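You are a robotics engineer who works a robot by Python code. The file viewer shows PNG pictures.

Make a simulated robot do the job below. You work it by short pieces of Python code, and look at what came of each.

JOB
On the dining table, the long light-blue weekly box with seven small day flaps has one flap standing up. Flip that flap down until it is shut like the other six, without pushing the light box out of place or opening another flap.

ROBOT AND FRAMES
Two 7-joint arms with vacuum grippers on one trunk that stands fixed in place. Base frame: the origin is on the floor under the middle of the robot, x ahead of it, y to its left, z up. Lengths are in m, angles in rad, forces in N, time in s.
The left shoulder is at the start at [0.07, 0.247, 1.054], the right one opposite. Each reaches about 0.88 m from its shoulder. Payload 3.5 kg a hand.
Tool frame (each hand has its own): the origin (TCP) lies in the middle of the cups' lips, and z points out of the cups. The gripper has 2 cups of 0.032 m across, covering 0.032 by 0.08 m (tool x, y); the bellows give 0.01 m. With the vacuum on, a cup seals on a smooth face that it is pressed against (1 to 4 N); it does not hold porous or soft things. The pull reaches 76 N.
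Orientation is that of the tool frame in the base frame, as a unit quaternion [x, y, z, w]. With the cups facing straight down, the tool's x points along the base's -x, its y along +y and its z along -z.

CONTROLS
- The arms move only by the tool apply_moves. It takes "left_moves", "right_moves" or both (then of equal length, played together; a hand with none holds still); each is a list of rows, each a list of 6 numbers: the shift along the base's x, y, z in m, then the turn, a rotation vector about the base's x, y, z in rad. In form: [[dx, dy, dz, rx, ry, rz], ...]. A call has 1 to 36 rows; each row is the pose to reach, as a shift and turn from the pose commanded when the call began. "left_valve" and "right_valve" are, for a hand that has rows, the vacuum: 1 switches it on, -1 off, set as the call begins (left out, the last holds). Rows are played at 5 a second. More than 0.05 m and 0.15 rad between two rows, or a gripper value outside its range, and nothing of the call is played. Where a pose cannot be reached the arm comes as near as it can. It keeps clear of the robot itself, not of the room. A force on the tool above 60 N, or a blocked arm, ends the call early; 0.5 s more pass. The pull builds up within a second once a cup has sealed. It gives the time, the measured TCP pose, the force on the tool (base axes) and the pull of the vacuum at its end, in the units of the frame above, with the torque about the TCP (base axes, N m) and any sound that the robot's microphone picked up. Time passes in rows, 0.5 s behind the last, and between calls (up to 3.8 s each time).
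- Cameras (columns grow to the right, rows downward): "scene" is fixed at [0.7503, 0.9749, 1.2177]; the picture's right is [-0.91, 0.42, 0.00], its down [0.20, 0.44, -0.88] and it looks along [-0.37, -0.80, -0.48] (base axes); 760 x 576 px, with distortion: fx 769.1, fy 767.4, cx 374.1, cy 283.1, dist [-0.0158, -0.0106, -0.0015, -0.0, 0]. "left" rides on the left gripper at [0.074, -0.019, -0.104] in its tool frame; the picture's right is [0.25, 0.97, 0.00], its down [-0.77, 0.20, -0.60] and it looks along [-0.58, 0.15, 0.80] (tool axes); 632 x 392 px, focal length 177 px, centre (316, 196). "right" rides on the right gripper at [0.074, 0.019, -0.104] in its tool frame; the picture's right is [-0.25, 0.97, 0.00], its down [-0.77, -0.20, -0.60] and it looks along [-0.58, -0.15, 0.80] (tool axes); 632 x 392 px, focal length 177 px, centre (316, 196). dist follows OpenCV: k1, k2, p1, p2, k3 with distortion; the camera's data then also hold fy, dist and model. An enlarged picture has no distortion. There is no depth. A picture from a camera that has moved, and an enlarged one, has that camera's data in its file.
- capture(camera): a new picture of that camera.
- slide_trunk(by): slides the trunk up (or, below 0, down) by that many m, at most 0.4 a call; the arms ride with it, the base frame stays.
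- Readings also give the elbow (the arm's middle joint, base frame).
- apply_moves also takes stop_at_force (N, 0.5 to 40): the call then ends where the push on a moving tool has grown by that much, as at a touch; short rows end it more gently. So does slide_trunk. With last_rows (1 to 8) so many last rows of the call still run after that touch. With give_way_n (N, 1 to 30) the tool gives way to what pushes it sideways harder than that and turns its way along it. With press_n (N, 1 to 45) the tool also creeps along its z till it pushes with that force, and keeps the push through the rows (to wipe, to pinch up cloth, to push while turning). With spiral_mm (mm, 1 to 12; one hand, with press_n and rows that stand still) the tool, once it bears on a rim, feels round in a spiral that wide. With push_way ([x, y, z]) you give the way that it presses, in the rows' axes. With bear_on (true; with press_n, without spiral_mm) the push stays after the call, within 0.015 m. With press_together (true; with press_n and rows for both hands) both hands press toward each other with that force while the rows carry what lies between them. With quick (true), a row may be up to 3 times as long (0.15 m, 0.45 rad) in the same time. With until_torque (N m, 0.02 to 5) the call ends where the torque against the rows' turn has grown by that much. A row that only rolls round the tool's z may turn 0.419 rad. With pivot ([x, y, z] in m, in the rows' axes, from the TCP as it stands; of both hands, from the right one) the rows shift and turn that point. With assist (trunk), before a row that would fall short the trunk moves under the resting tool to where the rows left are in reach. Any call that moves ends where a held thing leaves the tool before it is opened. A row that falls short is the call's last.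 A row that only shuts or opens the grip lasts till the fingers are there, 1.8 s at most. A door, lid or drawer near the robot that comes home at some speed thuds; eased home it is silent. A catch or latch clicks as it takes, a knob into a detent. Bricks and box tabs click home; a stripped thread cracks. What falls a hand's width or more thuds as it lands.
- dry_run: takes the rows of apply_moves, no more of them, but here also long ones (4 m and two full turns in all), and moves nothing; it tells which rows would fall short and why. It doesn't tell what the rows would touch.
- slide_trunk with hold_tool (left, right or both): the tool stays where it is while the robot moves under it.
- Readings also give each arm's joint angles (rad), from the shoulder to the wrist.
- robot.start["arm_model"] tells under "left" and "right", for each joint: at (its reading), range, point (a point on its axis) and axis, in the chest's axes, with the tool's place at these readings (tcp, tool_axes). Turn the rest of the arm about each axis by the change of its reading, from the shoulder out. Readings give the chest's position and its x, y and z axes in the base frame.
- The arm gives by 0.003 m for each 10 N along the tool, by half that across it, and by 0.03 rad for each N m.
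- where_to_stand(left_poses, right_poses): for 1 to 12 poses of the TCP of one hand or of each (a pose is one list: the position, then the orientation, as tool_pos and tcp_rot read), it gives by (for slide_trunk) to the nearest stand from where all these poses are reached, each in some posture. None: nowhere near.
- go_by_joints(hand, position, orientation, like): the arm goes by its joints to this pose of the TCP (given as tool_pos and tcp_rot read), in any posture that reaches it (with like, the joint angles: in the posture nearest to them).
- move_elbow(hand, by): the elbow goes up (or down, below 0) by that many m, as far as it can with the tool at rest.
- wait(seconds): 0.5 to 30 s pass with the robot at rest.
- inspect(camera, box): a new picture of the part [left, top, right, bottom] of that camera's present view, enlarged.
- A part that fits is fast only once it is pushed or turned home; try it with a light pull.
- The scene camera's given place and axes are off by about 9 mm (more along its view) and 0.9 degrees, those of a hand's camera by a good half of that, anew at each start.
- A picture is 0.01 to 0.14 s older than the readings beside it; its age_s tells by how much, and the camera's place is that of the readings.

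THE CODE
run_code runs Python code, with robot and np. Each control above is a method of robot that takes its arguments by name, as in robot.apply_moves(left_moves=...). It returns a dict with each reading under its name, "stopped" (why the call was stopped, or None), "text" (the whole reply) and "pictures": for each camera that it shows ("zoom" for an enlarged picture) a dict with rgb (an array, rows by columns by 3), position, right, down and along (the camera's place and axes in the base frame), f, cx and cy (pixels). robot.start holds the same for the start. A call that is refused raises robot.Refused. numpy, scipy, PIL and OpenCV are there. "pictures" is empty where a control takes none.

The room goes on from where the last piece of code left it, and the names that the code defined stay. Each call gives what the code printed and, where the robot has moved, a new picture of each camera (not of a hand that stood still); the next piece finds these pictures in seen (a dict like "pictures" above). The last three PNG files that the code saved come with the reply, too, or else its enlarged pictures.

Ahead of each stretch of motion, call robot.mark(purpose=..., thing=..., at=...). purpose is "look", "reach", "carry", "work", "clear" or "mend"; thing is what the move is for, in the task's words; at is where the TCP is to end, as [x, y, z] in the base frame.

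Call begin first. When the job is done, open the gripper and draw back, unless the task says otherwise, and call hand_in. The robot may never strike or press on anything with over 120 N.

Request:
begin()

```text
The code runs in /workdir/runs/start0.
time_s: 0.0
left_tool_pos: [0.4248, 0.473, 1.0563]
left_tcp_rot: [0.001, 1.0, 0.001, 0.0]
left_contact_force: [-0.4, 0.4, 0.8]
left_torque: [-0.03, 0.0, -0.03]
left_pull: 0.1
left_joint angles: [2.658, -0.098, -1.026, 1.82, -0.859, -0.949, -0.202]
left_elbow: [0.2512, 0.2399, 1.3649]
right_tool_pos: [0.4589, 0.0105, 0.9988]
right_tcp_rot: [0.0, 1.0, 0.0, 0.0]
right_contact_force: [-0.5, 0.3, -0.5]
right_torque: [0.02, 0.01, -0.02]
right_pull: 0.0
right_joint angles: [2.676, -0.124, 0.73, 1.765, 0.363, -0.915, 0.419]
right_elbow: [0.2492, -0.1847, 1.3565]
trunk travel left (down, up): [-0.55, 0.29]
chest position: [0.0004, 0.0004, 1.0545]
chest axes: [[1.0, -0.0004, -0.0001], [0.0004, 1.0, -0.0001], [0.0001, 0.0001, 1.0]]
at 0 s; pictures: scene, right, left
```

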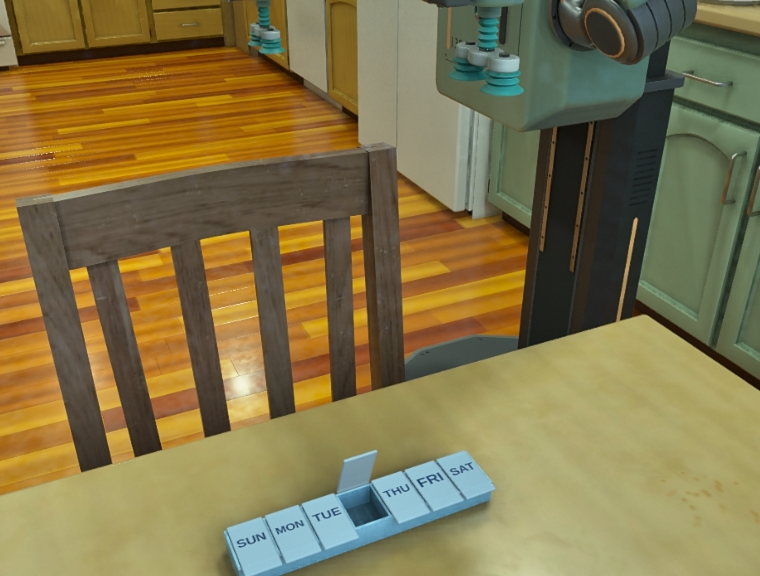

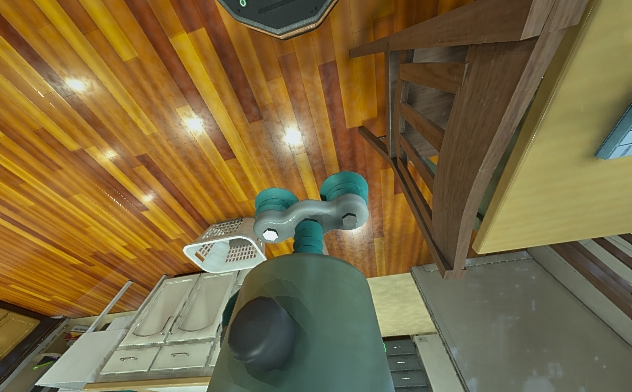

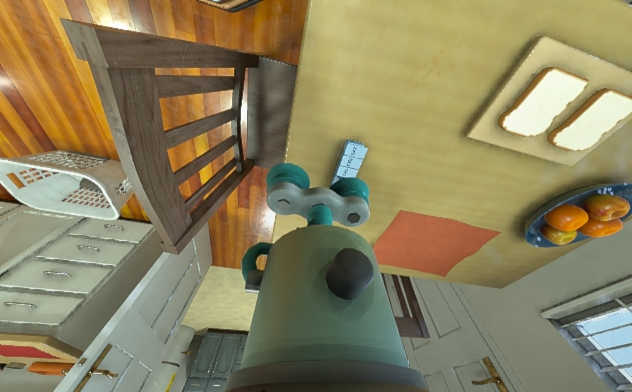

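```python
import numpy as np, cv2
from PIL import Image
print(robot.start.keys())
for k,p in robot.start['pictures'].items():
    print(k,{a:b for a,b in p.items() if a!='rgb'})
z1=robot.inspect(camera='scene',box=[200,420,520,576])
z2=robot.inspect(camera='scene',box=[310,435,430,545])
z3=robot.inspect(camera='left',box=[300,120,400,200])
for z in (z1,z2,z3):
    p=z['pictures']['zoom']; print({a:b for a,b in p.items() if a!='rgb'},p['rgb'].shape)
print(robot.start['arm_model'])
```

```text
dict_keys(['stopped', 'text', 'time_s', 'left_tool_pos', 'left_tcp_rot', 'left_contact_force', 'left_torque', 'left_pull', 'left_joint angles', 'left_elbow', 'right_tool_pos', 'right_tcp_rot', 'right_contact_force', 'right_torque', 'right_pull', 'right_joint angles', 'right_elbow', 'trunk travel left (down, up)', 'chest position', 'chest axes', 'pictures', 'arm_model'])
scene {'position': array([0.7503, 0.9749, 1.2177]), 'right': array([-0.9081,  0.4186,  0.    ]), 'down': array([ 0.2007,  0.4353, -0.8776]), 'along': array([-0.3674, -0.797 , -0.4793]), 'f': 769.1, 'cx': 374.1, 'cy': 283.1, 'fy': 767.4, 'dist': array([-0.0158, -0.0106, -0.0015, -0.    ,  0.    ]), 'model': 'radial', 'age_s': 0.068}
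right {'position': array([0.3838, 0.0316, 1.1049]), 'right': array([ 2.540e-01,  9.672e-01, -4.000e-04]), 'down': array([ 0.7699, -0.202 ,  0.6054]), 'along': array([ 0.5854, -0.154 , -0.7959]), 'f': 177.4, 'cx': 316.0, 'cy': 196.0, 'age_s': 0.037}
left {'position': array([0.3504, 0.4539, 1.1603]), 'right': array([-0.2528,  0.9675,  0.0024]), 'down': array([0.7712, 0.2   , 0.6043]), 'along': array([ 0.5842,  0.1547, -0.7967]), 'f': 177.4, 'cx': 316.0, 'cy': 196.0, 'age_s': 0.039}
{'position': array([0.7503, 0.9749, 1.2177]), 'right': array([-0.9081,  0.4186,  0.    ]), 'down': array([ 0.2007,  0.4353, -0.8776]), 'along': array([-0.3674, -0.797 , -0.4793]), 'f': 1818.7, 'cx': 413.4, 'cy': -133.6, 'age_s': 0.068} (575, 760, 3)
{'position': array([0.7503, 0.9749, 1.2177]), 'right': array([-0.9081,  0.4186,  0.    ]), 'down': array([ 0.2007,  0.4353, -0.8776]), 'along': array([-0.3674, -0.797 , -0.4793]), 'f': 3983.0, 'cx': 401.2, 'cy': -789.9, 'age_s': 0.068} (575, 760, 3)
{'position': array([0.3504, 0.4539, 1.1603]), 'right': array([-0.2528,  0.9675,  0.0024]), 'down': array([0.7712, 0.2   , 0.6043]), 'along': array([ 0.5842,  0.1547, -0.7967]), 'f': 869.2, 'cx': 149.4, 'cy': 372.4, 'age_s': 0.039} (392, 632, 3)
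{'left': {'at': [2.65796, -0.09791, -1.02538, 1.82038, -0.85853, -0.94876, -0.20246], 'range': [[-1.15192, 2.96706], [-0.40143, 2.56563], [-2.56563, 2.56563], [0.03491, 2.51327], [-1.46608, 1.46608], [-2.00713, 2.00713], [-3.00197, 3.00197]], 'point': [[0.0699, 0.1741, 0.0001], [0.0699, 0.2466, 0.0001], [0.1195, 0.2361, 0.0945], [0.2506, 0.238, 0.3097], [0.3628, 0.4589, 0.2378], [0.4246, 0.4716, 0.1925], [0.4245, 0.4717, 0.1375]], 'axis': [[0.0, -1.0, -0.0001], [-0.8853, -0.0001, 0.4649], [-0.4627, 0.098, -0.8811], [-0.7333, 0.5162, 0.4425], [0.5714, 0.1152, 0.8125], [0.2003, -0.9797, -0.0019], [0.0006, -0.0019, 1.0]], 'slides': [False, False, False, False, False, False, False], 'tcp': [0.4245, 0.472, 0.0025], 'tool_axes': [[-1.0, 0.0007, 0.0006], [0.0007, 1.0, 0.0019], [-0.0006, 0.0019, -1.0]]}, 'right': {'at': [2.67576, -0.12357, 0.72972, 1.76383, 0.3639, -0.91385, 0.41853], 'range': [[-1.15192, 2.96706], [-0.40143, 2.56563], [-2.56563, 2.56563], [0.03491, 2.51327], [-1.46608, 1.46608], [-2.00713, 2.00713], [-3.00197, 3.00197]], 'point': [[0.0699, -0.1743, 0.0001], [0.0699, -0.2469, 0.0], [0.1176, -0.2337, 0.0951], [0.2486, -0.1823, 0.3041], [0.4021, -0.0143, 0.1827], [0.4584, 0.0106, 0.1352], [0.4584, 0.0106, 0.0802]], 'axis': [[0.0, -1.0, -0.0001], [0.8935, 0.0001, -0.449], [0.4456, 0.1232, 0.8867], [-0.637, 0.7396, 0.2173], [-0.558, -0.2478, -0.792], [0.406, -0.9139, -0.0001], [0.0002, 0.0001, -1.0]], 'slides': [False, False, False, False, False, False, False], 'tcp': [0.4584, 0.0107, -0.0548], 'tool_axes': [[-1.0, 0.0005, -0.0002], [0.0005, 1.0, 0.0001], [0.0002, 0.0001, -1.0]]}}
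at 0 s; pictures: 002_zoom.png, 003_zoom.png, 004_zoom.png
```

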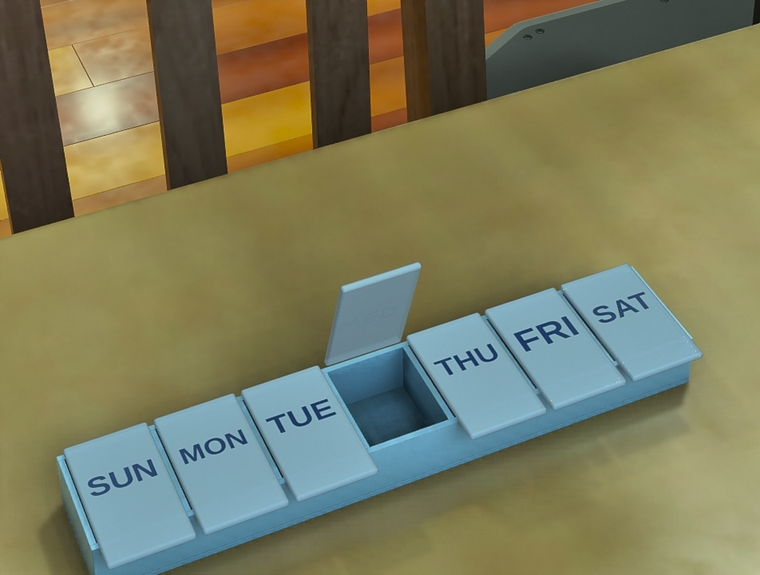

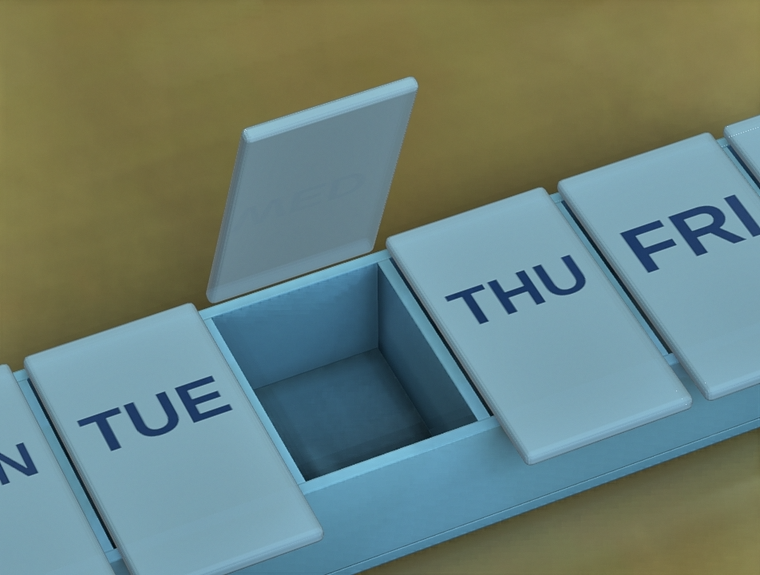

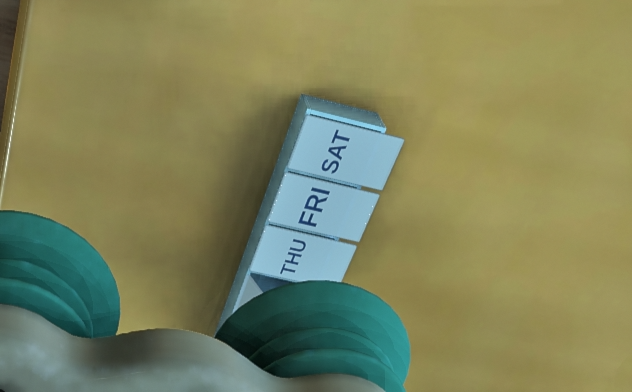

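```python
Z1=z1['pictures']['zoom'];Z2=z2['pictures']['zoom'];Z3=z3['pictures']['zoom']
Z4=robot.inspect(camera='right',box=[560,90,632,175])['pictures']['zoom']
Z5=robot.inspect(camera='scene',box=[400,435,520,545])['pictures']['zoom']
Z6=robot.inspect(camera='left',box=[322,132,382,182])['pictures']['zoom']
for p in (Z4,Z5,Z6): print({a:b for a,b in p.items() if a!='rgb'},p['rgb'].shape)
```

```text
{'position': array([0.3838, 0.0316, 1.1049]), 'right': array([ 2.540e-01,  9.672e-01, -4.000e-04]), 'down': array([ 0.7699, -0.202 ,  0.6054]), 'along': array([ 0.5854, -0.154 , -0.7959]), 'f': 818.1, 'cx': -825.3, 'cy': 488.8, 'age_s': 0.037} (392, 632, 3)
{'position': array([0.7503, 0.9749, 1.2177]), 'right': array([-0.9081,  0.4186,  0.    ]), 'down': array([ 0.2007,  0.4353, -0.8776]), 'along': array([-0.3674, -0.797 , -0.4793]), 'f': 3977.0, 'cx': -65.8, 'cy': -788.7, 'age_s': 0.068} (575, 760, 3)
{'position': array([0.3504, 0.4539, 1.1603]), 'right': array([-0.2528,  0.9675,  0.0024]), 'down': array([0.7712, 0.2   , 0.6043]), 'along': array([ 0.5842,  0.1547, -0.7967]), 'f': 1390.7, 'cx': 33.8, 'cy': 501.8, 'age_s': 0.039} (392, 632, 3)
at 0 s; pictures: 005_zoom.png, 006_zoom.png, 007_zoom.png
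```

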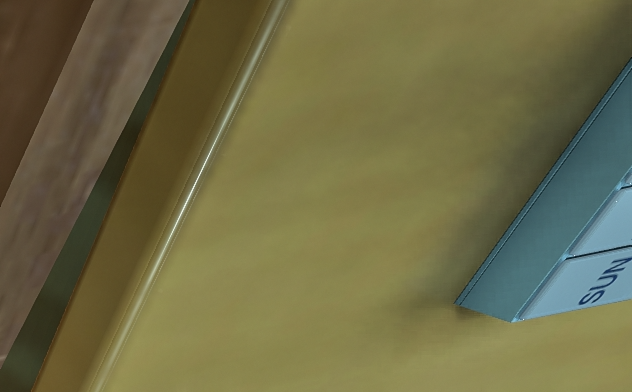

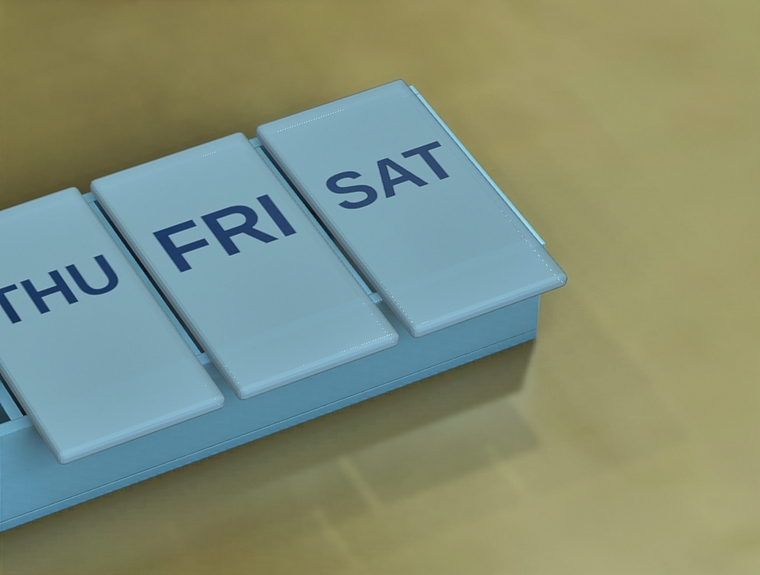

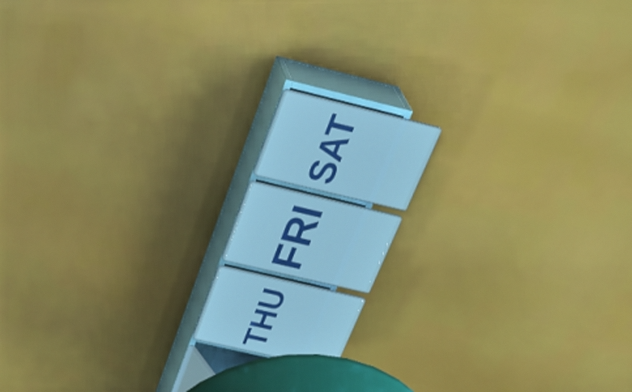

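```python
def ray(p,u,v):
    d=p['right']*(u-p['cx'])/p['f']+p['down']*(v-p['cy'])/p['f']+p['along']
    return np.array(p['position']),d/np.linalg.norm(d)
def tri(*obs):
    A=np.zeros((3,3));b=np.zeros(3);rs=[ray(*o) for o in obs]
    for o,d in rs:
        M=np.eye(3)-np.outer(d,d);A+=M;b+=M@o
    x=np.linalg.solve(A,b)
    return x,[round(float(np.linalg.norm(np.cross(x-o,d))),4) for o,d in rs]
def onz(p,u,v,z):
    o,d=ray(p,u,v);return o+d*(z-o[2])/d[2]
def proj(p,X):
    d=np.array(X)-p['position'];w=d@p['along']
    return np.array([p['cx']+p['f']*(d@p['right'])/w,p['cy']+p['f']*(d@p['down'])/w])
np.set_printoptions(precision=4,suppress=True)
pairs={'SATfront_end':((568,278),(442,128)),'SATfront_in':((413,333),(407,210)),'SATback_end':((404,79),(286,90)),'SATback_in':((256,127),(254,176)),
'FRIfront_a':((399,338),(402,217)),'FRIfront_b':((240,396),(369,292)),'FRIback_a':((244,132),(251,182)),'FRIback_b':((90,181),(222,262)),'THUfront_a':((224,401),(365,298)),'THUback_a':((78,187),(219,267)),
'bottom_front_end':((535,339),(398,85))}
for k,(a,b) in pairs.items(): print(k,*tri((Z5,*a),(Z6,*b)))
print('SUN back end',*tri((Z1,63,450),(Z4,521,319)))
print('SUN back in',*tri((Z1,146,423),(Z4,566,260)))
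print('MON back in',*tri((Z1,235,393),(Z4,619,190)))
```

```text
SATfront_end [0.4707 0.6038 0.7841] [0.0019, 0.0019]
SATfront_in [0.4973 0.6042 0.7837] [0.0028, 0.0028]
SATback_end [0.4713 0.5565 0.786 ] [0.0023, 0.0023]
SATback_in [0.498  0.5566 0.7856] [0.0028, 0.0028]
FRIfront_a [0.4998 0.6039 0.7835] [0.0026, 0.0026]
FRIfront_b [0.5263 0.6043 0.7828] [0.0033, 0.0033]
FRIback_a [0.5001 0.5565 0.7852] [0.0028, 0.0028]
FRIback_b [0.5271 0.5567 0.7851] [0.0034, 0.0034]
THUfront_a [0.5287 0.604  0.7825] [0.0033, 0.0033]
THUback_a [0.5291 0.5565 0.7845] [0.0034, 0.0034]
bottom_front_end [0.4688 0.5945 0.7624] [0.002, 0.002]
SUN back end [0.6782 0.5508 0.7813] [0.0015, 0.0015]
SUN back in [0.651  0.5506 0.7811] [0.0016, 0.0016]
MON back in [0.6211 0.55   0.781 ] [0.0022, 0.0022]
at 0 s; pictures: none, as the robot has not moved
```

```python
zt=0.7835
for n,uv in {'THU back R':(545,188),'THU back L':(387,240),'THU front L':(528,461),'THU front R':(692,402),'TUE back R':(193,304),'TUE back L':(25,357),'TUE front R':(324,535),'WED base L':(208,300),'WED base R':(372,250)}.items():
    print(n,onz(Z2,*uv,zt))
def onx(p,u,v,x):
    o,d=ray(p,u,v);return o+d*(x-o[0])/d[0]
xl=onz(Z2,208,300,zt-0.001)[0];xr=onz(Z2,372,250,zt-0.001)[0]
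print(onx(Z2,244,132,xl),onx(Z2,417,82,xr))
# by length
from scipy.optimize import least_squares
hl=onz(Z2,208,300,zt-0.001);hr=onz(Z2,372,250,zt-0.001)
ax=(hl-hr)/np.linalg.norm(hl-hr);fw=np.cross([0,0,1],ax)
def f(q):
    d=q[1]*(np.cos(q[0])*fw+np.sin(q[0])*np.array([0,0,1]))
    return np.r_[proj(Z2,hl+d)-[244,132],proj(Z2,hr+d)-[417,82]]
r=least_squares(f,[1.9,0.047]);print(np.degrees(r.x[0]),r.x[1],r.fun,ax)
# table edge, chair
S=robot.start['pictures']['scene'];L=robot.start['pictures']['left']
print('edge',onz(Z1,0,238,0.76),onz(Z1,760,25,0.76),onz(L,300,60,0.76),onz(L,285,160,0.76))
print('chair top',tri((S,394,146),(L,62,20)))
print(robot.dry_run(left_moves=[[0.148,0.015,-0.19,0,0,0],[0.148,0.015,-0.24,0,0,0],[0.148,0.085,-0.28,0,0,0]])['text'])
```

```text
THU back R [0.531  0.553  0.7835]
THU back L [0.5583 0.5532 0.7835]
THU front L [0.5586 0.6028 0.7835]
THU front R [0.5316 0.6026 0.7835]
TUE back R [0.5907 0.5534 0.7835]
TUE back L [0.6175 0.553  0.7835]
TUE front R [0.5909 0.6031 0.7835]
WED base L [0.5883 0.5535 0.7835]
WED base R [0.5613 0.5542 0.7835]
[0.5879 0.569  0.829 ] [0.5609 0.5695 0.8289]
69.94247640062379 0.0503984087919821 [-0.4359  0.2295  0.3771 -0.2196] [ 0.9997 -0.0245  0.    ]
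edge [0.6669 0.4167 0.76  ] [0.3197 0.4156 0.76  ] [0.3554 0.4266 0.76  ] [0.5558 0.43   0.76  ]
chair top (array([0.3796, 0.2254, 0.9371]), [0.0005, 0.0005])
every row is in reach
at 0 s; pictures: scene
```

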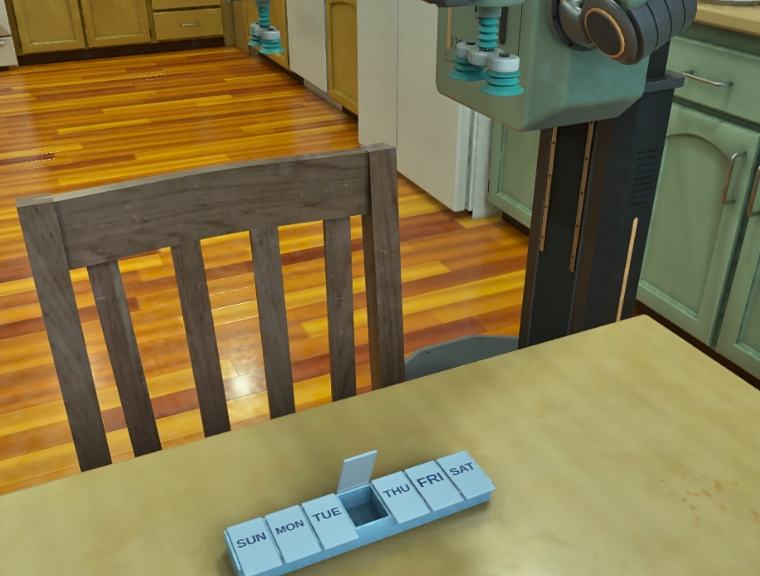

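```python
p0=np.array(robot.start['left_tool_pos'])
tgt=np.array([0.574,0.512,0.858])
robot.mark(purpose='reach',thing='the standing flap of the weekly box',at=tgt.tolist())
n=9
s=[(1-np.cos(np.pi*(i+1)/n))/2 for i in range(n)]
rows=[list((tgt-p0)*k)+[0,0,0] for k in s]
r=robot.apply_moves(left_moves=rows,left_valve=-1)
print(r['text'])
A1=robot.inspect(camera='scene',box=[250,340,470,560])['pictures']['zoom']
A2=robot.inspect(camera='left',box=[270,90,450,240])['pictures']['zoom']
for p in (A1,A2): print({a:b for a,b in p.items() if a!='rgb'})
```

```text
time_s: 2.3
left_tool_pos: [0.5739, 0.5117, 0.8581]
left_tcp_rot: [0.0, 1.0, 0.001, -0.001]
left_contact_force: [0.4, -0.2, -0.2]
left_torque: [-0.01, -0.03, -0.01]
left_pull: 0.1
left_joint angles: [2.152, 0.194, -0.717, 1.335, -0.7, -0.759, -0.052]
left_elbow: [0.3713, 0.3352, 1.2237]
right_tool_pos: [0.459, 0.0105, 0.9988]
right_tcp_rot: [0.001, 1.0, 0.0, 0.0]
right_contact_force: [0.2, 0.5, 0.3]
right_torque: [-0.02, -0.01, 0.0]
right_pull: 0.1
right_joint angles: [2.676, -0.124, 0.73, 1.763, 0.365, -0.915, 0.419]
right_elbow: [0.2492, -0.1847, 1.3565]
left joints allow a turn about the tool's z of: [3.316, -4.189]
trunk travel left (down, up): [-0.55, 0.29]
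chest position: [0.0002, 0.0003, 1.0545]
chest axes: [[1.0, 0.0, 0.0], [0.0, 1.0, -0.0001], [0.0, 0.0001, 1.0]]
{'position': array([0.7503, 0.9749, 1.2177]), 'right': array([-0.9081,  0.4186,  0.    ]), 'down': array([ 0.2007,  0.4353, -0.8776]), 'along': array([-0.3674, -0.797 , -0.4793]), 'f': 1993.7, 'cx': 416.5, 'cy': -148.0, 'age_s': 0.095}
{'position': array([0.4998, 0.4928, 0.9625]), 'right': array([-0.2528,  0.9676,  0.0019]), 'down': array([0.7717, 0.2005, 0.6035]), 'along': array([ 0.5835,  0.154 , -0.7974]), 'f': 463.6, 'cx': 201.0, 'cy': 277.0, 'age_s': 0.032}
at 2 s; pictures: scene, left, 011_zoom.png, 012_zoom.png
```

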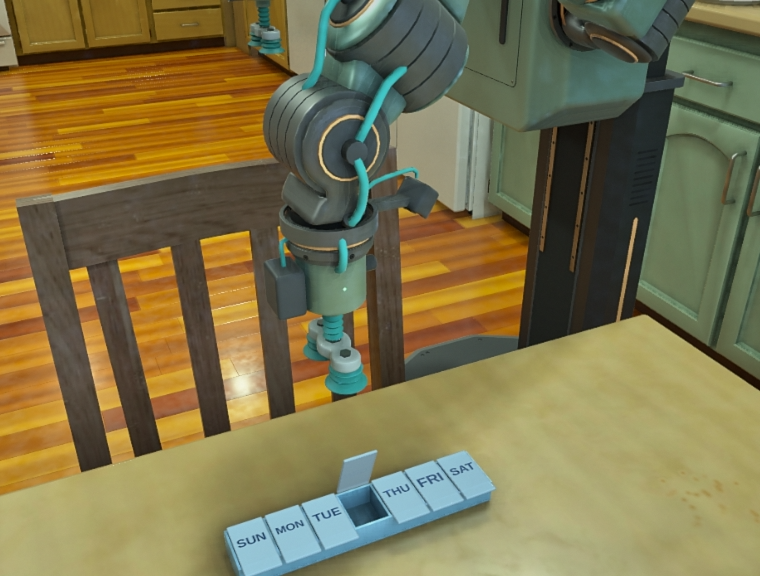

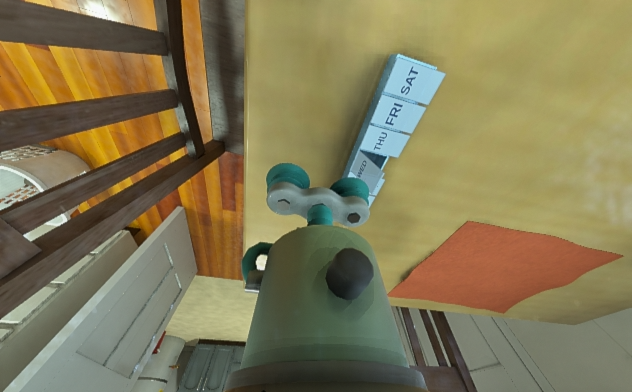

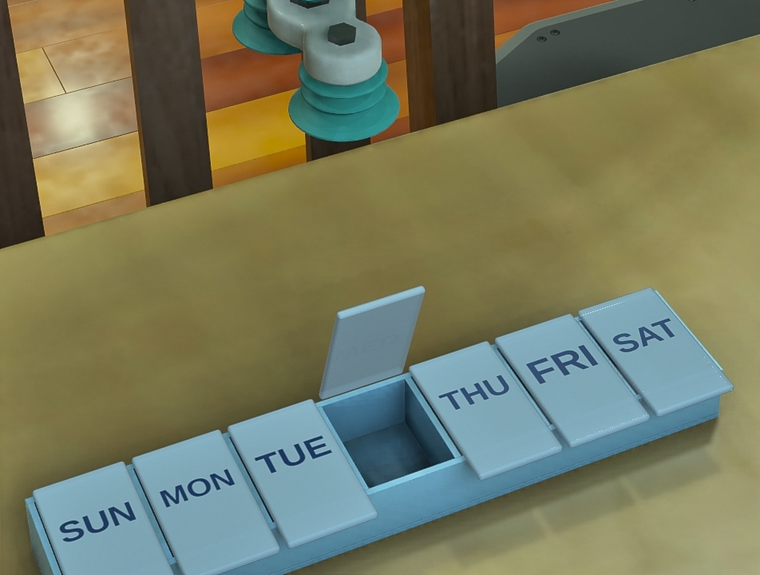

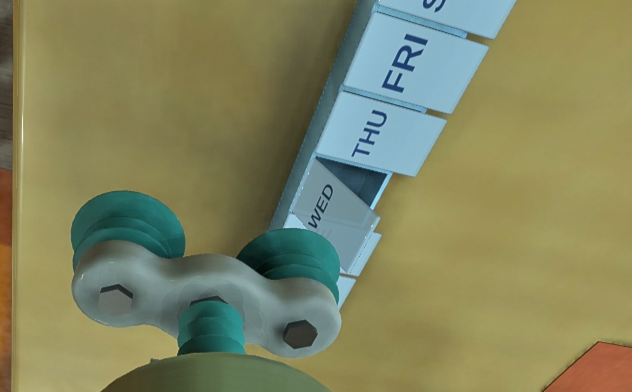

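```python
B1=robot.inspect(camera='left',box=[350,45,460,165])['pictures']['zoom']
B2=robot.inspect(camera='left',box=[325,135,405,205])['pictures']['zoom']
B3=robot.inspect(camera='scene',box=[280,300,400,410])['pictures']['zoom']
from PIL import ImageDraw
def circ(c,rad=0.016): return [np.array(c)+rad*np.array([np.cos(t),np.sin(t),0]) for t in np.linspace(0,2*np.pi,48)]
tp=np.array(r['left_tool_pos'])
def over(p,curves,name,sc=1.5):
    im=Image.fromarray(p['rgb']).resize((int(p['rgb'].shape[1]*sc),int(p['rgb'].shape[0]*sc)),Image.LANCZOS);d=ImageDraw.Draw(im)
    for c in curves: d.line([tuple((proj(p,X)+0.5)*sc-0.5) for X in c],fill=(255,0,0))
    im.save(name)
cups=[circ(tp+[0,0.024,0]),circ(tp-[0,0.024,0])]
over(B1,[], 'b1.png',2);over(B2,cups,'b2.png',2);over(B3,cups,'b3.png',1)
for p in (B1,B2,B3): print({a:b for a,b in p.items() if a!='rgb'})
```

```text
{'position': array([0.4998, 0.4928, 0.9625]), 'right': array([-0.2528,  0.9676,  0.0019]), 'down': array([0.7717, 0.2005, 0.6035]), 'along': array([ 0.5835,  0.154 , -0.7974]), 'f': 579.5, 'cx': 25.3, 'cy': 493.3, 'age_s': 0.032}
{'position': array([0.4998, 0.4928, 0.9625]), 'right': array([-0.2528,  0.9676,  0.0019]), 'down': array([0.7717, 0.2005, 0.6035]), 'along': array([ 0.5835,  0.154 , -0.7974]), 'f': 993.4, 'cx': 41.6, 'cy': 341.6, 'age_s': 0.032}
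{'position': array([0.7503, 0.9749, 1.2177]), 'right': array([-0.9081,  0.4186,  0.    ]), 'down': array([ 0.2007,  0.4353, -0.8776]), 'along': array([-0.3674, -0.797 , -0.4793]), 'f': 4004.0, 'cx': 557.5, 'cy': -88.5, 'age_s': 0.095}
at 2 s; pictures: b1.png, b2.png, b3.png
```

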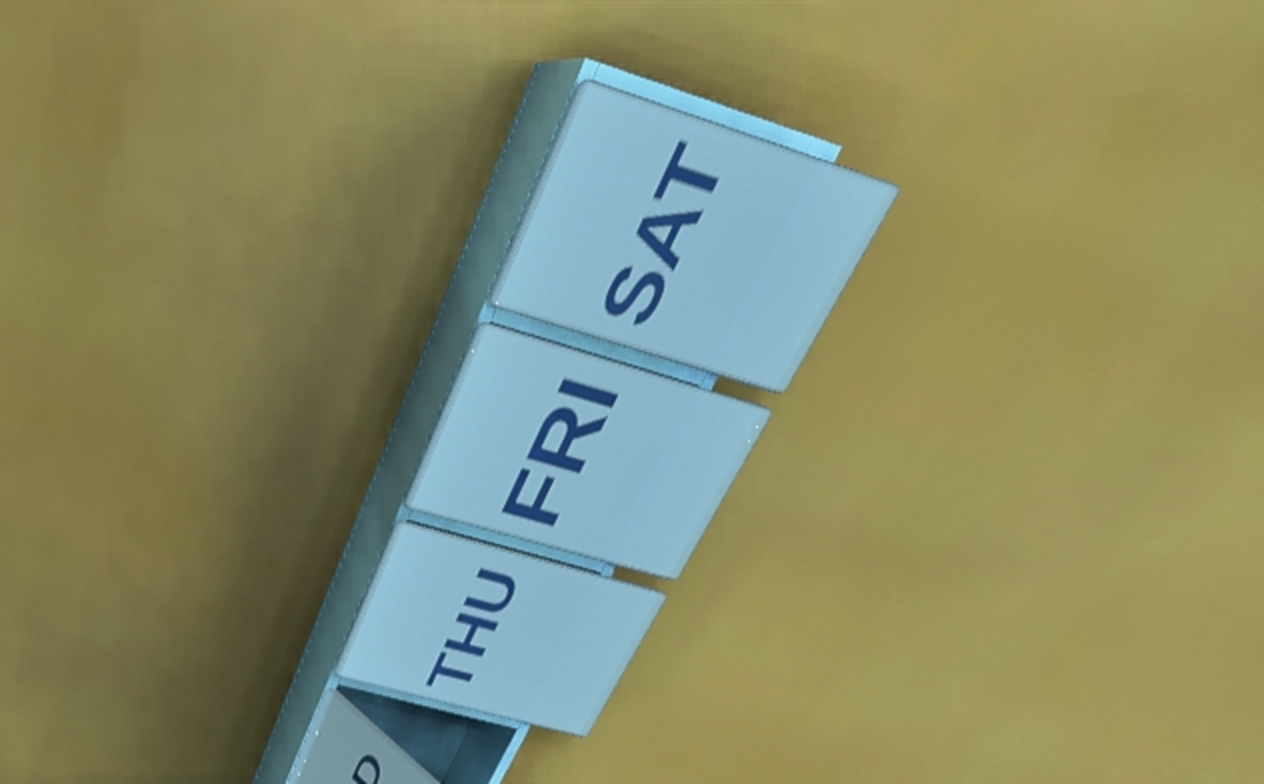

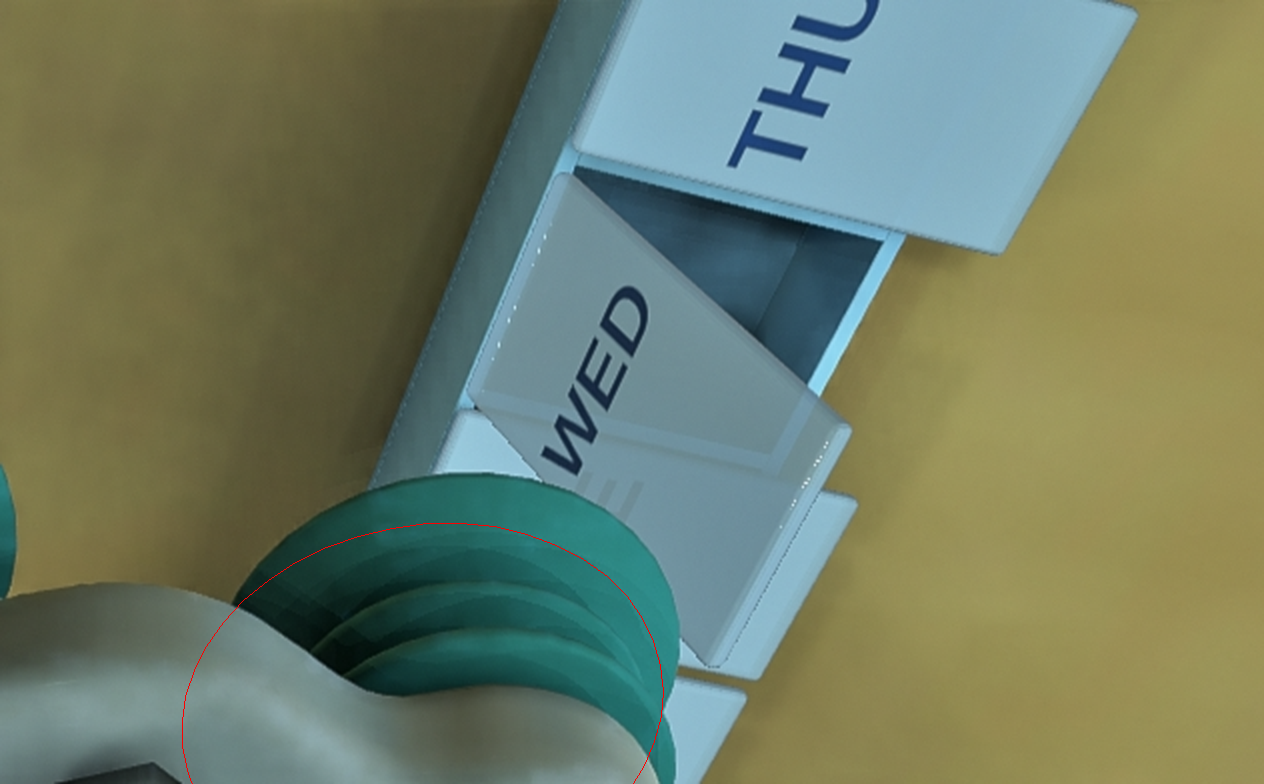

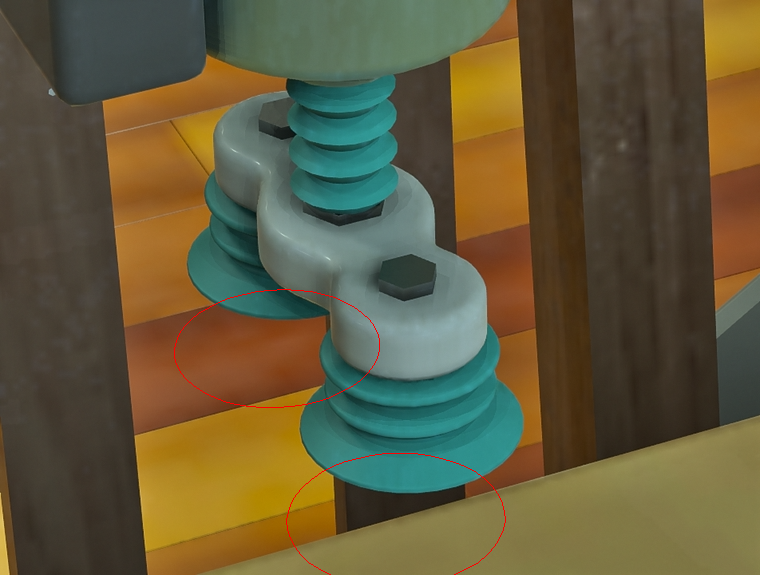

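```python
B4=robot.inspect(camera='left',box=[255,150,380,215])['pictures']['zoom']
B5=robot.inspect(camera='right',box=[245,160,380,230])['pictures']['zoom']
B6=robot.inspect(camera='scene',box=[220,0,316,72])['pictures']['zoom']
def teal(p):
    h=cv2.cvtColor(p['rgb'],cv2.COLOR_RGB2HSV).astype(int)
    m=((h[...,0]>70)&(h[...,0]<96)&(h[...,1]>120)).astype(np.uint8)
    return cv2.morphologyEx(m,cv2.MORPH_OPEN,np.ones((3,3),np.uint8))
for n,p in (('m3',B3),('m4',B4),('m5',B5),('m6',B6)):
    m=teal(p);im=p['rgb'].copy();cs,_=cv2.findContours(m,cv2.RETR_EXTERNAL,cv2.CHAIN_APPROX_NONE);cv2.drawContours(im,cs,-1,(255,0,0),1);globals()[n]=im
Image.fromarray(np.hstack([m3,m6])).save('m36.png');Image.fromarray(np.hstack([m4,m5])).save('m45.png')
```

```text
at 2 s; pictures: m36.png, m45.png
```

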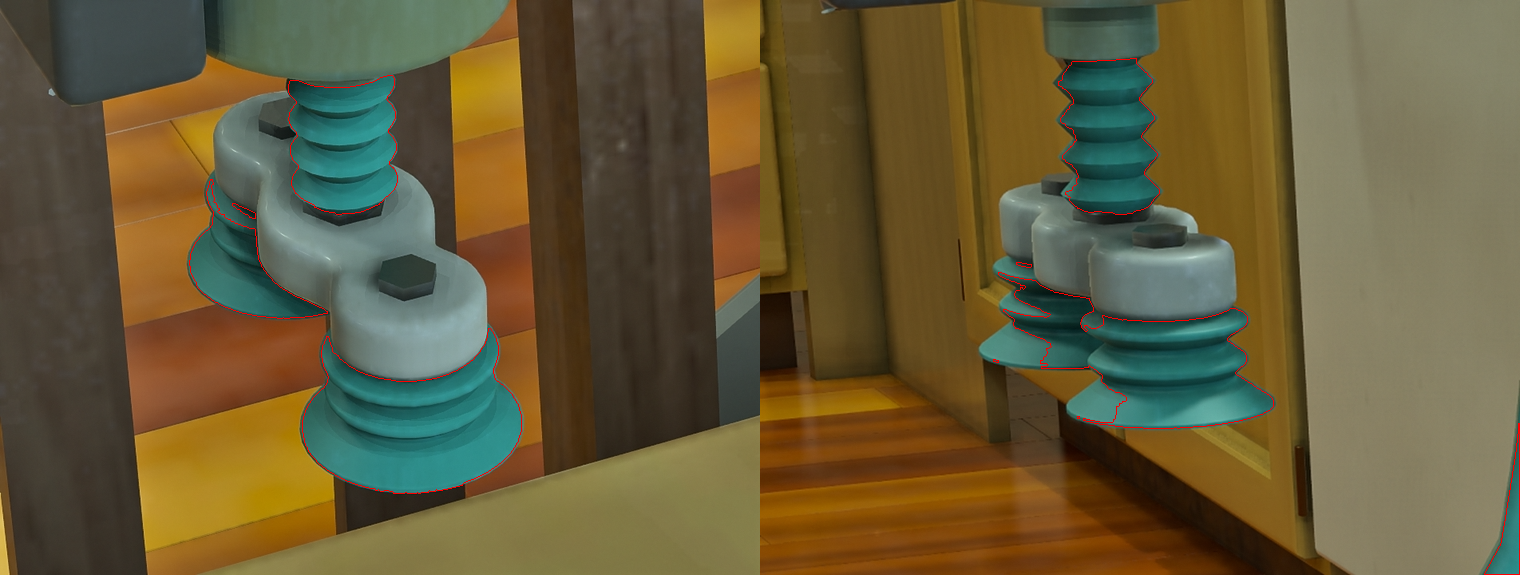

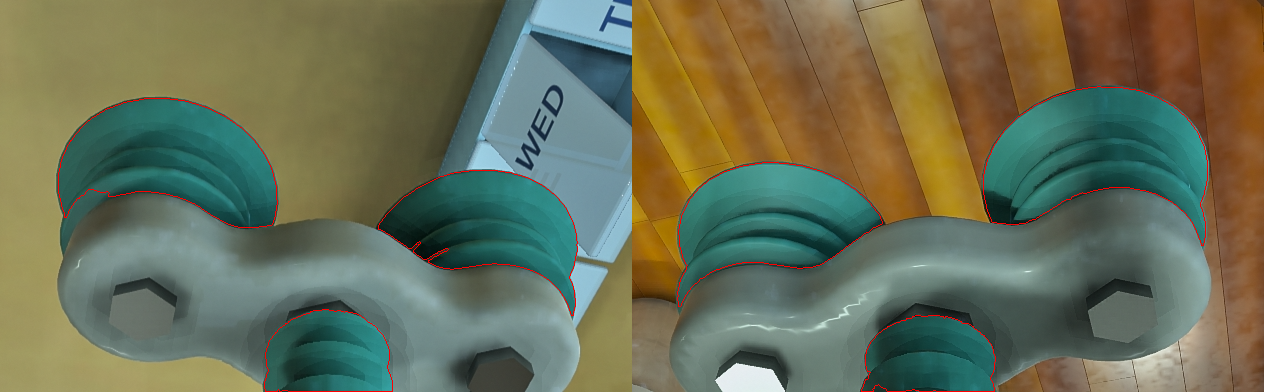

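```python
from scipy.spatial.transform import Rotation as Rot
def low(p,us,v0,v1):
    m=teal(p);return [(u,v0+np.nonzero(m[v0:v1,u])[0].max()+0.5) for u in us]
def top(p,us,v0,v1):
    m=teal(p);return [(u,v0+np.nonzero(m[v0:v1,u])[0].min()-0.5) for u in us]
def side(p,vs,u0,u1,s):
    m=teal(p);return [((u0+np.nonzero(m[v,u0:u1])[0].max()+0.5) if s>0 else (u0+np.nonzero(m[v,u0:u1])[0].min()-0.5),v) for v in vs]
tl=tp;tr=np.array(r['right_tool_pos'])
rims=[(B3,'s',tl,+1,low(B3,range(305,522,20),400,520)+side(B3,[420,430],280,560,1)+side(B3,[420,430],280,560,-1)),
(B3,'s',tl,-1,low(B3,range(192,310,20),240,335)+side(B3,[260,270],150,300,-1)),
(B6,'s',tr,+1,low(B6,range(380,510,20),380,450)+[(515.5,403),(307,409)]),
(B6,'s',tr,-1,low(B6,range(228,280,15),330,380)+[(219,353)]),
(B4,'l',tl,-1,top(B4,range(65,275,20),80,230)+side(B4,[180,195],30,300,-1)+side(B4,[190,205],30,300,1)),
(B4,'l',tl,+1,top(B4,range(385,575,20),150,260)+side(B4,[240,250],500,600,1)),
(B5,'r',tr,-1,top(B5,range(52,245,20),140,240)+side(B5,[235,245],20,200,-1)),
(B5,'r',tr,+1,top(B5,range(358,572,20),60,200)+side(B5,[190,200],330,600,-1)+side(B5,[160,170],330,600,1))]
# box points: (day index from SAT=0, side 0 = low x, 1 = high x, 0 back / 1 front)
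obs=[(Z5,'s',0,0,1,568,278),(Z5,'s',0,1,1,413,333),(Z5,'s',0,0,0,404,79),(Z5,'s',0,1,0,256,127),(Z5,'s',1,0,1,399,338),(Z5,'s',1,1,1,240,396),(Z5,'s',1,0,0,244,132),(Z5,'s',1,1,0,90,181),(Z5,'s',2,0,1,224,401),(Z5,'s',2,0,0,78,187),
(Z2,'s',2,1,0,386,240),(Z2,'s',2,1,1,528,460),(Z2,'s',4,0,0,193,303),(Z2,'s',4,1,0,24,357),(Z2,'s',4,0,1,324,534),
(Z1,'s',6,1,0,63,449),(Z1,'s',6,0,0,146,422),(Z1,'s',5,0,0,235,393),(Z1,'s',6,1,1,110,565),(Z1,'s',6,0,1,196,534),
(Z6,'l',0,0,1,442,128),(Z6,'l',0,1,1,407,210),(Z6,'l',0,0,0,286,90),(Z6,'l',0,1,0,254,176),(Z6,'l',1,0,1,402,217),(Z6,'l',1,1,1,369,292),(Z6,'l',1,0,0,251,182),(Z6,'l',1,1,0,222,262),(Z6,'l',2,0,1,365,298),(Z6,'l',2,0,0,219,267),
(Z4,'r',6,1,0,521,319),(Z4,'r',6,0,0,566,260),(Z4,'r',5,0,0,619,190)]
for a in [(0,0,1,900,187),(0,1,1,784,394),(0,0,0,583,80),(0,1,0,490,304),(1,0,1,772,408),(1,1,1,678,580),(1,0,0,482,322),(1,1,0,405,506),(2,0,1,667,594),(2,1,1,586,738),(2,0,0,399,521),(2,1,0,336,677)]:
    obs.append((B1,'l',*a[:3],a[3]/2-.25,a[4]/2-.25))
for a in [(2,0,1,1140,10),(2,1,1,1001,256),(2,1,0,572,149),(4,0,1,859,498),(4,1,1,758,682),(5,0,1,749,693),(4,0,0,460,408)]:
    obs.append((B2,'l',*a[:3],a[3]/2-.25,a[4]/2-.25))
tips=[(Z2,'s',1,244,129),(Z2,'s',0,417,78),(B2,'l',0,846/2,424/2),(B2,'l',1,709/2,667/2)]
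def cor(p,e):
    R=np.c_[p['right'],p['down'],p['along']];q=dict(p)
    q['position']=p['position']+R@e[:3];R2=R@Rot.from_rotvec(e[3:]).as_matrix()
    q['right'],q['down'],q['along']=R2.T;return q
def bp(b,i,s,f,th=0):
    x0,y0,z0,yaw,pit,w,Lf=b[:7]
    v=np.array([(i-3)*pit+(s-.5)*w,f*Lf*np.cos(th),f*Lf*np.sin(th)])
    return np.array([x0,y0,z0])+Rot.from_rotvec([0,0,yaw]).apply(v)
def res(q,show=False):
    E={'s':q[0:6],'l':q[6:12],'r':q[12:18]};b=q[18:26];rad,sp,dz=q[26:29];out=[]
    for k,(sp_,sr) in {'s':(.007,.012),'l':(.004,.007),'r':(.004,.007)}.items(): out+=list(E[k][:3]/sp_)+list(E[k][3:]/sr)
    out+=[(rad-.016)/.002,(sp-.024)/.001,dz/.001]
    n0=len(out)
    for p,k,i,s,f,u,v in obs:
        out+=list((proj(cor(p,E[k]),bp(b,i,s,f))-[u,v])/(2.5 if k=='s' else 1.5))
    n1=len(out)
    for p,k,s,u,v in tips: out+=list((proj(cor(p,E[k]),bp(b,3,s,1,b[7]))-[u,v])/5)
    n2=len(out)
    for p,k,t,s,pts in rims:
        pc=cor(p,E[k]);c=t+[0,s*sp,dz]
        for u,v in pts: out.append((np.linalg.norm(onz(pc,u,v,c[2])-c)-rad)/(0.0004 if k!='s' else (0.001 if p is B3 else 0.004)))
    out=np.array(out)
    if show: print([round(float(np.sqrt(np.mean(o**2))),2) for o in (out[:n0],out[n0:n1],out[n1:n2],out[n2:])])
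    return out
q0=np.r_[np.zeros(18),0.574,0.554,0.783,0,0.0295,0.027,0.049,1.2,0.016,0.024,0]
sol=least_squares(res,q0,x_scale=0.01);q=sol.x;res(q,True)
sd=np.sqrt(np.diag(np.linalg.inv(sol.jac.T@sol.jac)))
print(q[:18].reshape(3,6));print(q[18:],'\n',sd[18:],np.degrees(q[25]))
```

```text
Traceback (most recent call last):
  File "code8", line 12, in <module>
    (B6,'s',tr,-1,low(B6,range(228,280,15),330,380)+[(219,353)]),
                  ~~~^^^^^^^^^^^^^^^^^^^^^^^^^^^^^^
  File "code8", line 3, in low
    m=teal(p);return [(u,v0+np.nonzero(m[v0:v1,u])[0].max()+0.5) for u in us]
                            ~~~~~~~~~~~~~~~~~~~~~~~~~~~~~^^
ValueError: zero-size array to reduction operation maximum which has no identity
at 2 s; pictures: none, as the robot has not moved
```

```python
rims=[(B3,'s',tl,+1,low(B3,range(305,522,20),400,520)+side(B3,[420,430],280,560,1)+side(B3,[420,430],280,560,-1)),
(B3,'s',tl,-1,low(B3,range(192,310,20),240,335)+side(B3,[260,270],150,300,-1)),
(B6,'s',tr,+1,low(B6,range(380,510,20),380,450)+[(515.5,403),(307,409)]),
(B6,'s',tr,-1,[(219,353),(240,363),(290,368),(320,369)]),
(B4,'l',tl,-1,top(B4,range(65,275,20),80,230)+side(B4,[180,195],30,300,-1)+side(B4,[190,205],30,300,1)),
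(B4,'l',tl,+1,top(B4,range(385,575,20),150,260)+side(B4,[240,250],500,600,1)),
(B5,'r',tr,-1,top(B5,range(52,245,20),140,240)+side(B5,[235,245],20,200,-1)),
(B5,'r',tr,+1,top(B5,range(358,572,20),60,200)+side(B5,[190,200],330,600,-1)+side(B5,[160,170],330,600,1))]
obs=[(Z5,'s',0,0,1,568,278),(Z5,'s',0,1,1,413,333),(Z5,'s',0,0,0,404,79),(Z5,'s',0,1,0,256,127),(Z5,'s',1,0,1,399,338),(Z5,'s',1,1,1,240,396),(Z5,'s',1,0,0,244,132),(Z5,'s',1,1,0,90,181),(Z5,'s',2,0,1,224,401),(Z5,'s',2,0,0,78,187),
(Z2,'s',2,1,0,386,240),(Z2,'s',2,1,1,528,460),(Z2,'s',4,0,0,193,303),(Z2,'s',4,1,0,24,357),(Z2,'s',4,0,1,324,534),
(Z1,'s',6,1,0,63,449),(Z1,'s',6,0,0,146,422),(Z1,'s',5,0,0,235,393),(Z1,'s',6,1,1,110,565),(Z1,'s',6,0,1,196,534),
(Z6,'l',0,0,1,442,128),(Z6,'l',0,1,1,407,210),(Z6,'l',0,0,0,286,90),(Z6,'l',0,1,0,254,176),(Z6,'l',1,0,1,402,217),(Z6,'l',1,1,1,369,292),(Z6,'l',1,0,0,251,182),(Z6,'l',1,1,0,222,262),(Z6,'l',2,0,1,365,298),(Z6,'l',2,0,0,219,267),
(Z4,'r',6,1,0,521,319),(Z4,'r',6,0,0,566,260),(Z4,'r',5,0,0,619,190)]
for a in [(0,0,1,900,187),(0,1,1,784,394),(0,0,0,583,80),(0,1,0,490,304),(1,0,1,772,408),(1,1,1,678,580),(1,0,0,482,322),(1,1,0,405,506),(2,0,1,667,594),(2,1,1,586,738),(2,0,0,399,521),(2,1,0,336,677)]:
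    obs.append((B1,'l',*a[:3],a[3]/2-.25,a[4]/2-.25))
for a in [(2,0,1,1140,10),(2,1,1,1001,256),(2,1,0,572,149),(4,0,1,859,498),(4,1,1,758,682),(5,0,1,749,693),(4,0,0,460,408)]:
    obs.append((B2,'l',*a[:3],a[3]/2-.25,a[4]/2-.25))
tips=[(Z2,'s',1,244,129),(Z2,'s',0,417,78),(B2,'l',0,846/2,424/2),(B2,'l',1,709/2,667/2)]
def cor(p,e):
    R=np.c_[p['right'],p['down'],p['along']];q=dict(p)
    q['position']=p['position']+R@e[:3];R2=R@Rot.from_rotvec(e[3:]).as_matrix()
    q['right'],q['down'],q['along']=R2.T;return q
def bp(b,i,s,f,th=0):
    x0,y0,z0,yaw,pit,w,Lf=b[:7]
    v=np.array([(i-3)*pit+(s-.5)*w,f*Lf*np.cos(th),f*Lf*np.sin(th)])
    return np.array([x0,y0,z0])+Rot.from_rotvec([0,0,yaw]).apply(v)
def res(q,show=False):
    E={'s':q[0:6],'l':q[6:12],'r':q[12:18]};b=q[18:26];rad,sp,dz=q[26:29];out=[]
    for k,(sp_,sr) in {'s':(.007,.012),'l':(.004,.007),'r':(.004,.007)}.items(): out+=list(E[k][:3]/sp_)+list(E[k][3:]/sr)
    out+=[(rad-.016)/.002,(sp-.024)/.001,dz/.001]
    n0=len(out)
    for p,k,i,s,f,u,v in obs:
        out+=list((proj(cor(p,E[k]),bp(b,i,s,f))-[u,v])/(2.5 if k=='s' else 1.5))
    n1=len(out)
    for p,k,s,u,v in tips: out+=list((proj(cor(p,E[k]),bp(b,3,s,1,b[7]))-[u,v])/5)
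    n2=len(out)
    for p,k,t,s,pts in rims:
        pc=cor(p,E[k]);c=t+[0,s*sp,dz]
        for u,v in pts: out.append((np.linalg.norm(onz(pc,u,v,c[2])-c)-rad)/(0.0004 if k!='s' else (0.001 if p is B3 else 0.004)))
    out=np.array(out)
    if show: print([round(float(np.sqrt(np.mean(o**2))),2) for o in (out[:n0],out[n0:n1],out[n1:n2],out[n2:])])
    return out
q0=np.r_[np.zeros(18),0.574,0.554,0.783,0,0.0295,0.027,0.049,1.2,0.016,0.024,0]
sol=least_squares(res,q0,x_scale=0.01);q=sol.x;res(q,True)
sd=np.sqrt(np.diag(np.linalg.inv(sol.jac.T@sol.jac)))
print(q[:18].reshape(3,6));print(q[18:],'\n',sd[18:],np.degrees(q[25]))
```

```text
[1.69, 0.92, 0.67, 4.02]
[[ 0.0042  0.0018  0.0273 -0.0034 -0.0009  0.0162]
 [-0.0002  0.0011 -0.0163 -0.0165 -0.0197  0.0126]
 [ 0.0013 -0.0042  0.0003  0.0078  0.0133  0.0057]]
[ 0.5728  0.554   0.7884 -0.0111  0.0282  0.0259  0.0474  1.2171  0.0174
  0.0252 -0.0004] 
 [0.0003 0.0003 0.0011 0.0025 0.0001 0.0002 0.0002 0.0099 0.0001 0.0001
 0.0009] 69.73620160599849
at 2 s; pictures: none, as the robot has not moved
```

```python
E={'s':q[0:6],'l':q[6:12],'r':q[12:18]}
for p,k,t,s,pts in rims:
    pc=cor(p,E[k]);c=t+[0,s*q[27],q[28]]
    print(k,s,[(int(u),int(v),round(1000*(np.linalg.norm(onz(pc,u,v,c[2])-c)-q[26]),1)) for u,v in pts])
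def fitc(P):
    P=np.array(P)[:,:2];f=lambda x:np.linalg.norm(P-x[:2],axis=1)-x[2]
    s=least_squares(f,[*P.mean(0),.016]);return s.x,np.abs(s.fun).max()
for p,k,t,s,pts in rims:
    x,e=fitc([onz(p,u,v,t[2]) for u,v in pts]);print(k,s,x-[t[0],t[1],0],e)
```

```text
s 1 [(305, 445, np.float64(5.5)), (325, 468, np.float64(-0.8)), (345, 480, np.float64(-4.7)), (365, 487, np.float64(-7.2)), (385, 490, np.float64(-8.0)), (405, 492, np.float64(-7.8)), (425, 492, np.float64(-6.4)), (445, 489, np.float64(-4.0)), (465, 482, np.float64(-0.9)), (485, 473, np.float64(2.6)), (505, 458, np.float64(7.0)), (521, 420, np.float64(15.4)), (521, 430, np.float64(13.5)), (301, 420, np.float64(11.5)), (301, 430, np.float64(9.2))]
s -1 [(192, 276, np.float64(3.2)), (212, 300, np.float64(-4.3)), (232, 309, np.float64(-7.7)), (252, 315, np.float64(-9.7)), (272, 317, np.float64(-9.4)), (292, 317, np.float64(-7.7)), (188, 260, np.float64(7.7)), (189, 270, np.float64(5.1))]
s 1 [(380, 427, np.float64(-8.3)), (400, 428, np.float64(-6.1)), (420, 427, np.float64(-3.1)), (440, 426, np.float64(-0.1)), (460, 424, np.float64(3.1)), (480, 420, np.float64(6.7)), (500, 414, np.float64(10.9)), (515, 403, np.float64(16.9)), (307, 409, np.float64(3.3))]
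s -1 [(219, 353, np.float64(0.8)), (240, 363, np.float64(-7.9)), (290, 368, np.float64(-7.5)), (320, 369, np.float64(-3.4))]
l -1 [(65, 149, np.float64(0.1)), (85, 122, np.float64(0.3)), (105, 108, np.float64(0.4)), (125, 101, np.float64(0.4)), (145, 97, np.float64(0.4)), (165, 97, np.float64(0.4)), (185, 100, np.float64(0.3)), (205, 106, np.float64(0.3)), (225, 115, np.float64(0.3)), (245, 130, np.float64(0.2)), (265, 154, np.float64(0.0)), (57, 180, np.float64(0.1)), (58, 195, np.float64(0.1)), (276, 190, np.float64(-0.3)), (276, 205, np.float64(-0.4))]
l 1 [(385, 214, np.float64(-0.5)), (405, 195, np.float64(-0.5)), (425, 183, np.float64(-0.4)), (445, 174, np.float64(-0.2)), (465, 170, np.float64(-0.2)), (485, 169, np.float64(-0.2)), (505, 171, np.float64(-0.2)), (525, 176, np.float64(-0.1)), (545, 186, np.float64(0.0)), (565, 206, np.float64(0.0)), (576, 240, np.float64(0.0)), (577, 250, np.float64(0.3))]
r -1 [(52, 208, np.float64(-0.0)), (72, 182, np.float64(0.2)), (92, 170, np.float64(0.2)), (112, 164, np.float64(0.2)), (132, 161, np.float64(0.2)), (152, 162, np.float64(0.0)), (172, 165, np.float64(-0.0)), (192, 171, np.float64(-0.1)), (212, 181, np.float64(-0.2)), (232, 196, np.float64(-0.3)), (46, 235, np.float64(-0.1)), (46, 245, np.float64(0.0))]
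r 1 [(358, 152, np.float64(-0.1)), (378, 123, np.float64(0.0)), (398, 107, np.float64(0.0)), (418, 97, np.float64(-0.0)), (438, 90, np.float64(-0.0)), (458, 86, np.float64(0.0)), (478, 86, np.float64(-0.1)), (498, 88, np.float64(-0.1)), (518, 93, np.float64(-0.0)), (538, 103, np.float64(-0.0)), (558, 121, np.float64(-0.1)), (350, 190, np.float64(-0.3)), (352, 200, np.float64(-0.4)), (575, 160, np.float64(0.0)), (575, 170, np.float64(-0.1))]
s 1 [-0.011   0.0037  0.0167] 0.000218528073734299
s -1 [-0.0107 -0.0459  0.0162] 0.0001638269750689307
s 1 [-0.0236 -0.0445  0.0174] 0.00027546489662494747
s -1 [-0.0251 -0.0974  0.0187] 0.00033842029498383497
l -1 [-0.0042 -0.0205  0.015 ] 6.79986865025975e-05
l 1 [-0.0046  0.024   0.0151] 0.0001056190203068165
r -1 [ 0.0052 -0.0309  0.0178] 0.00014639192258289815
r 1 [0.005  0.0214 0.0177] 8.262611133899242e-05
at 2 s; pictures: none, as the robot has not moved
```

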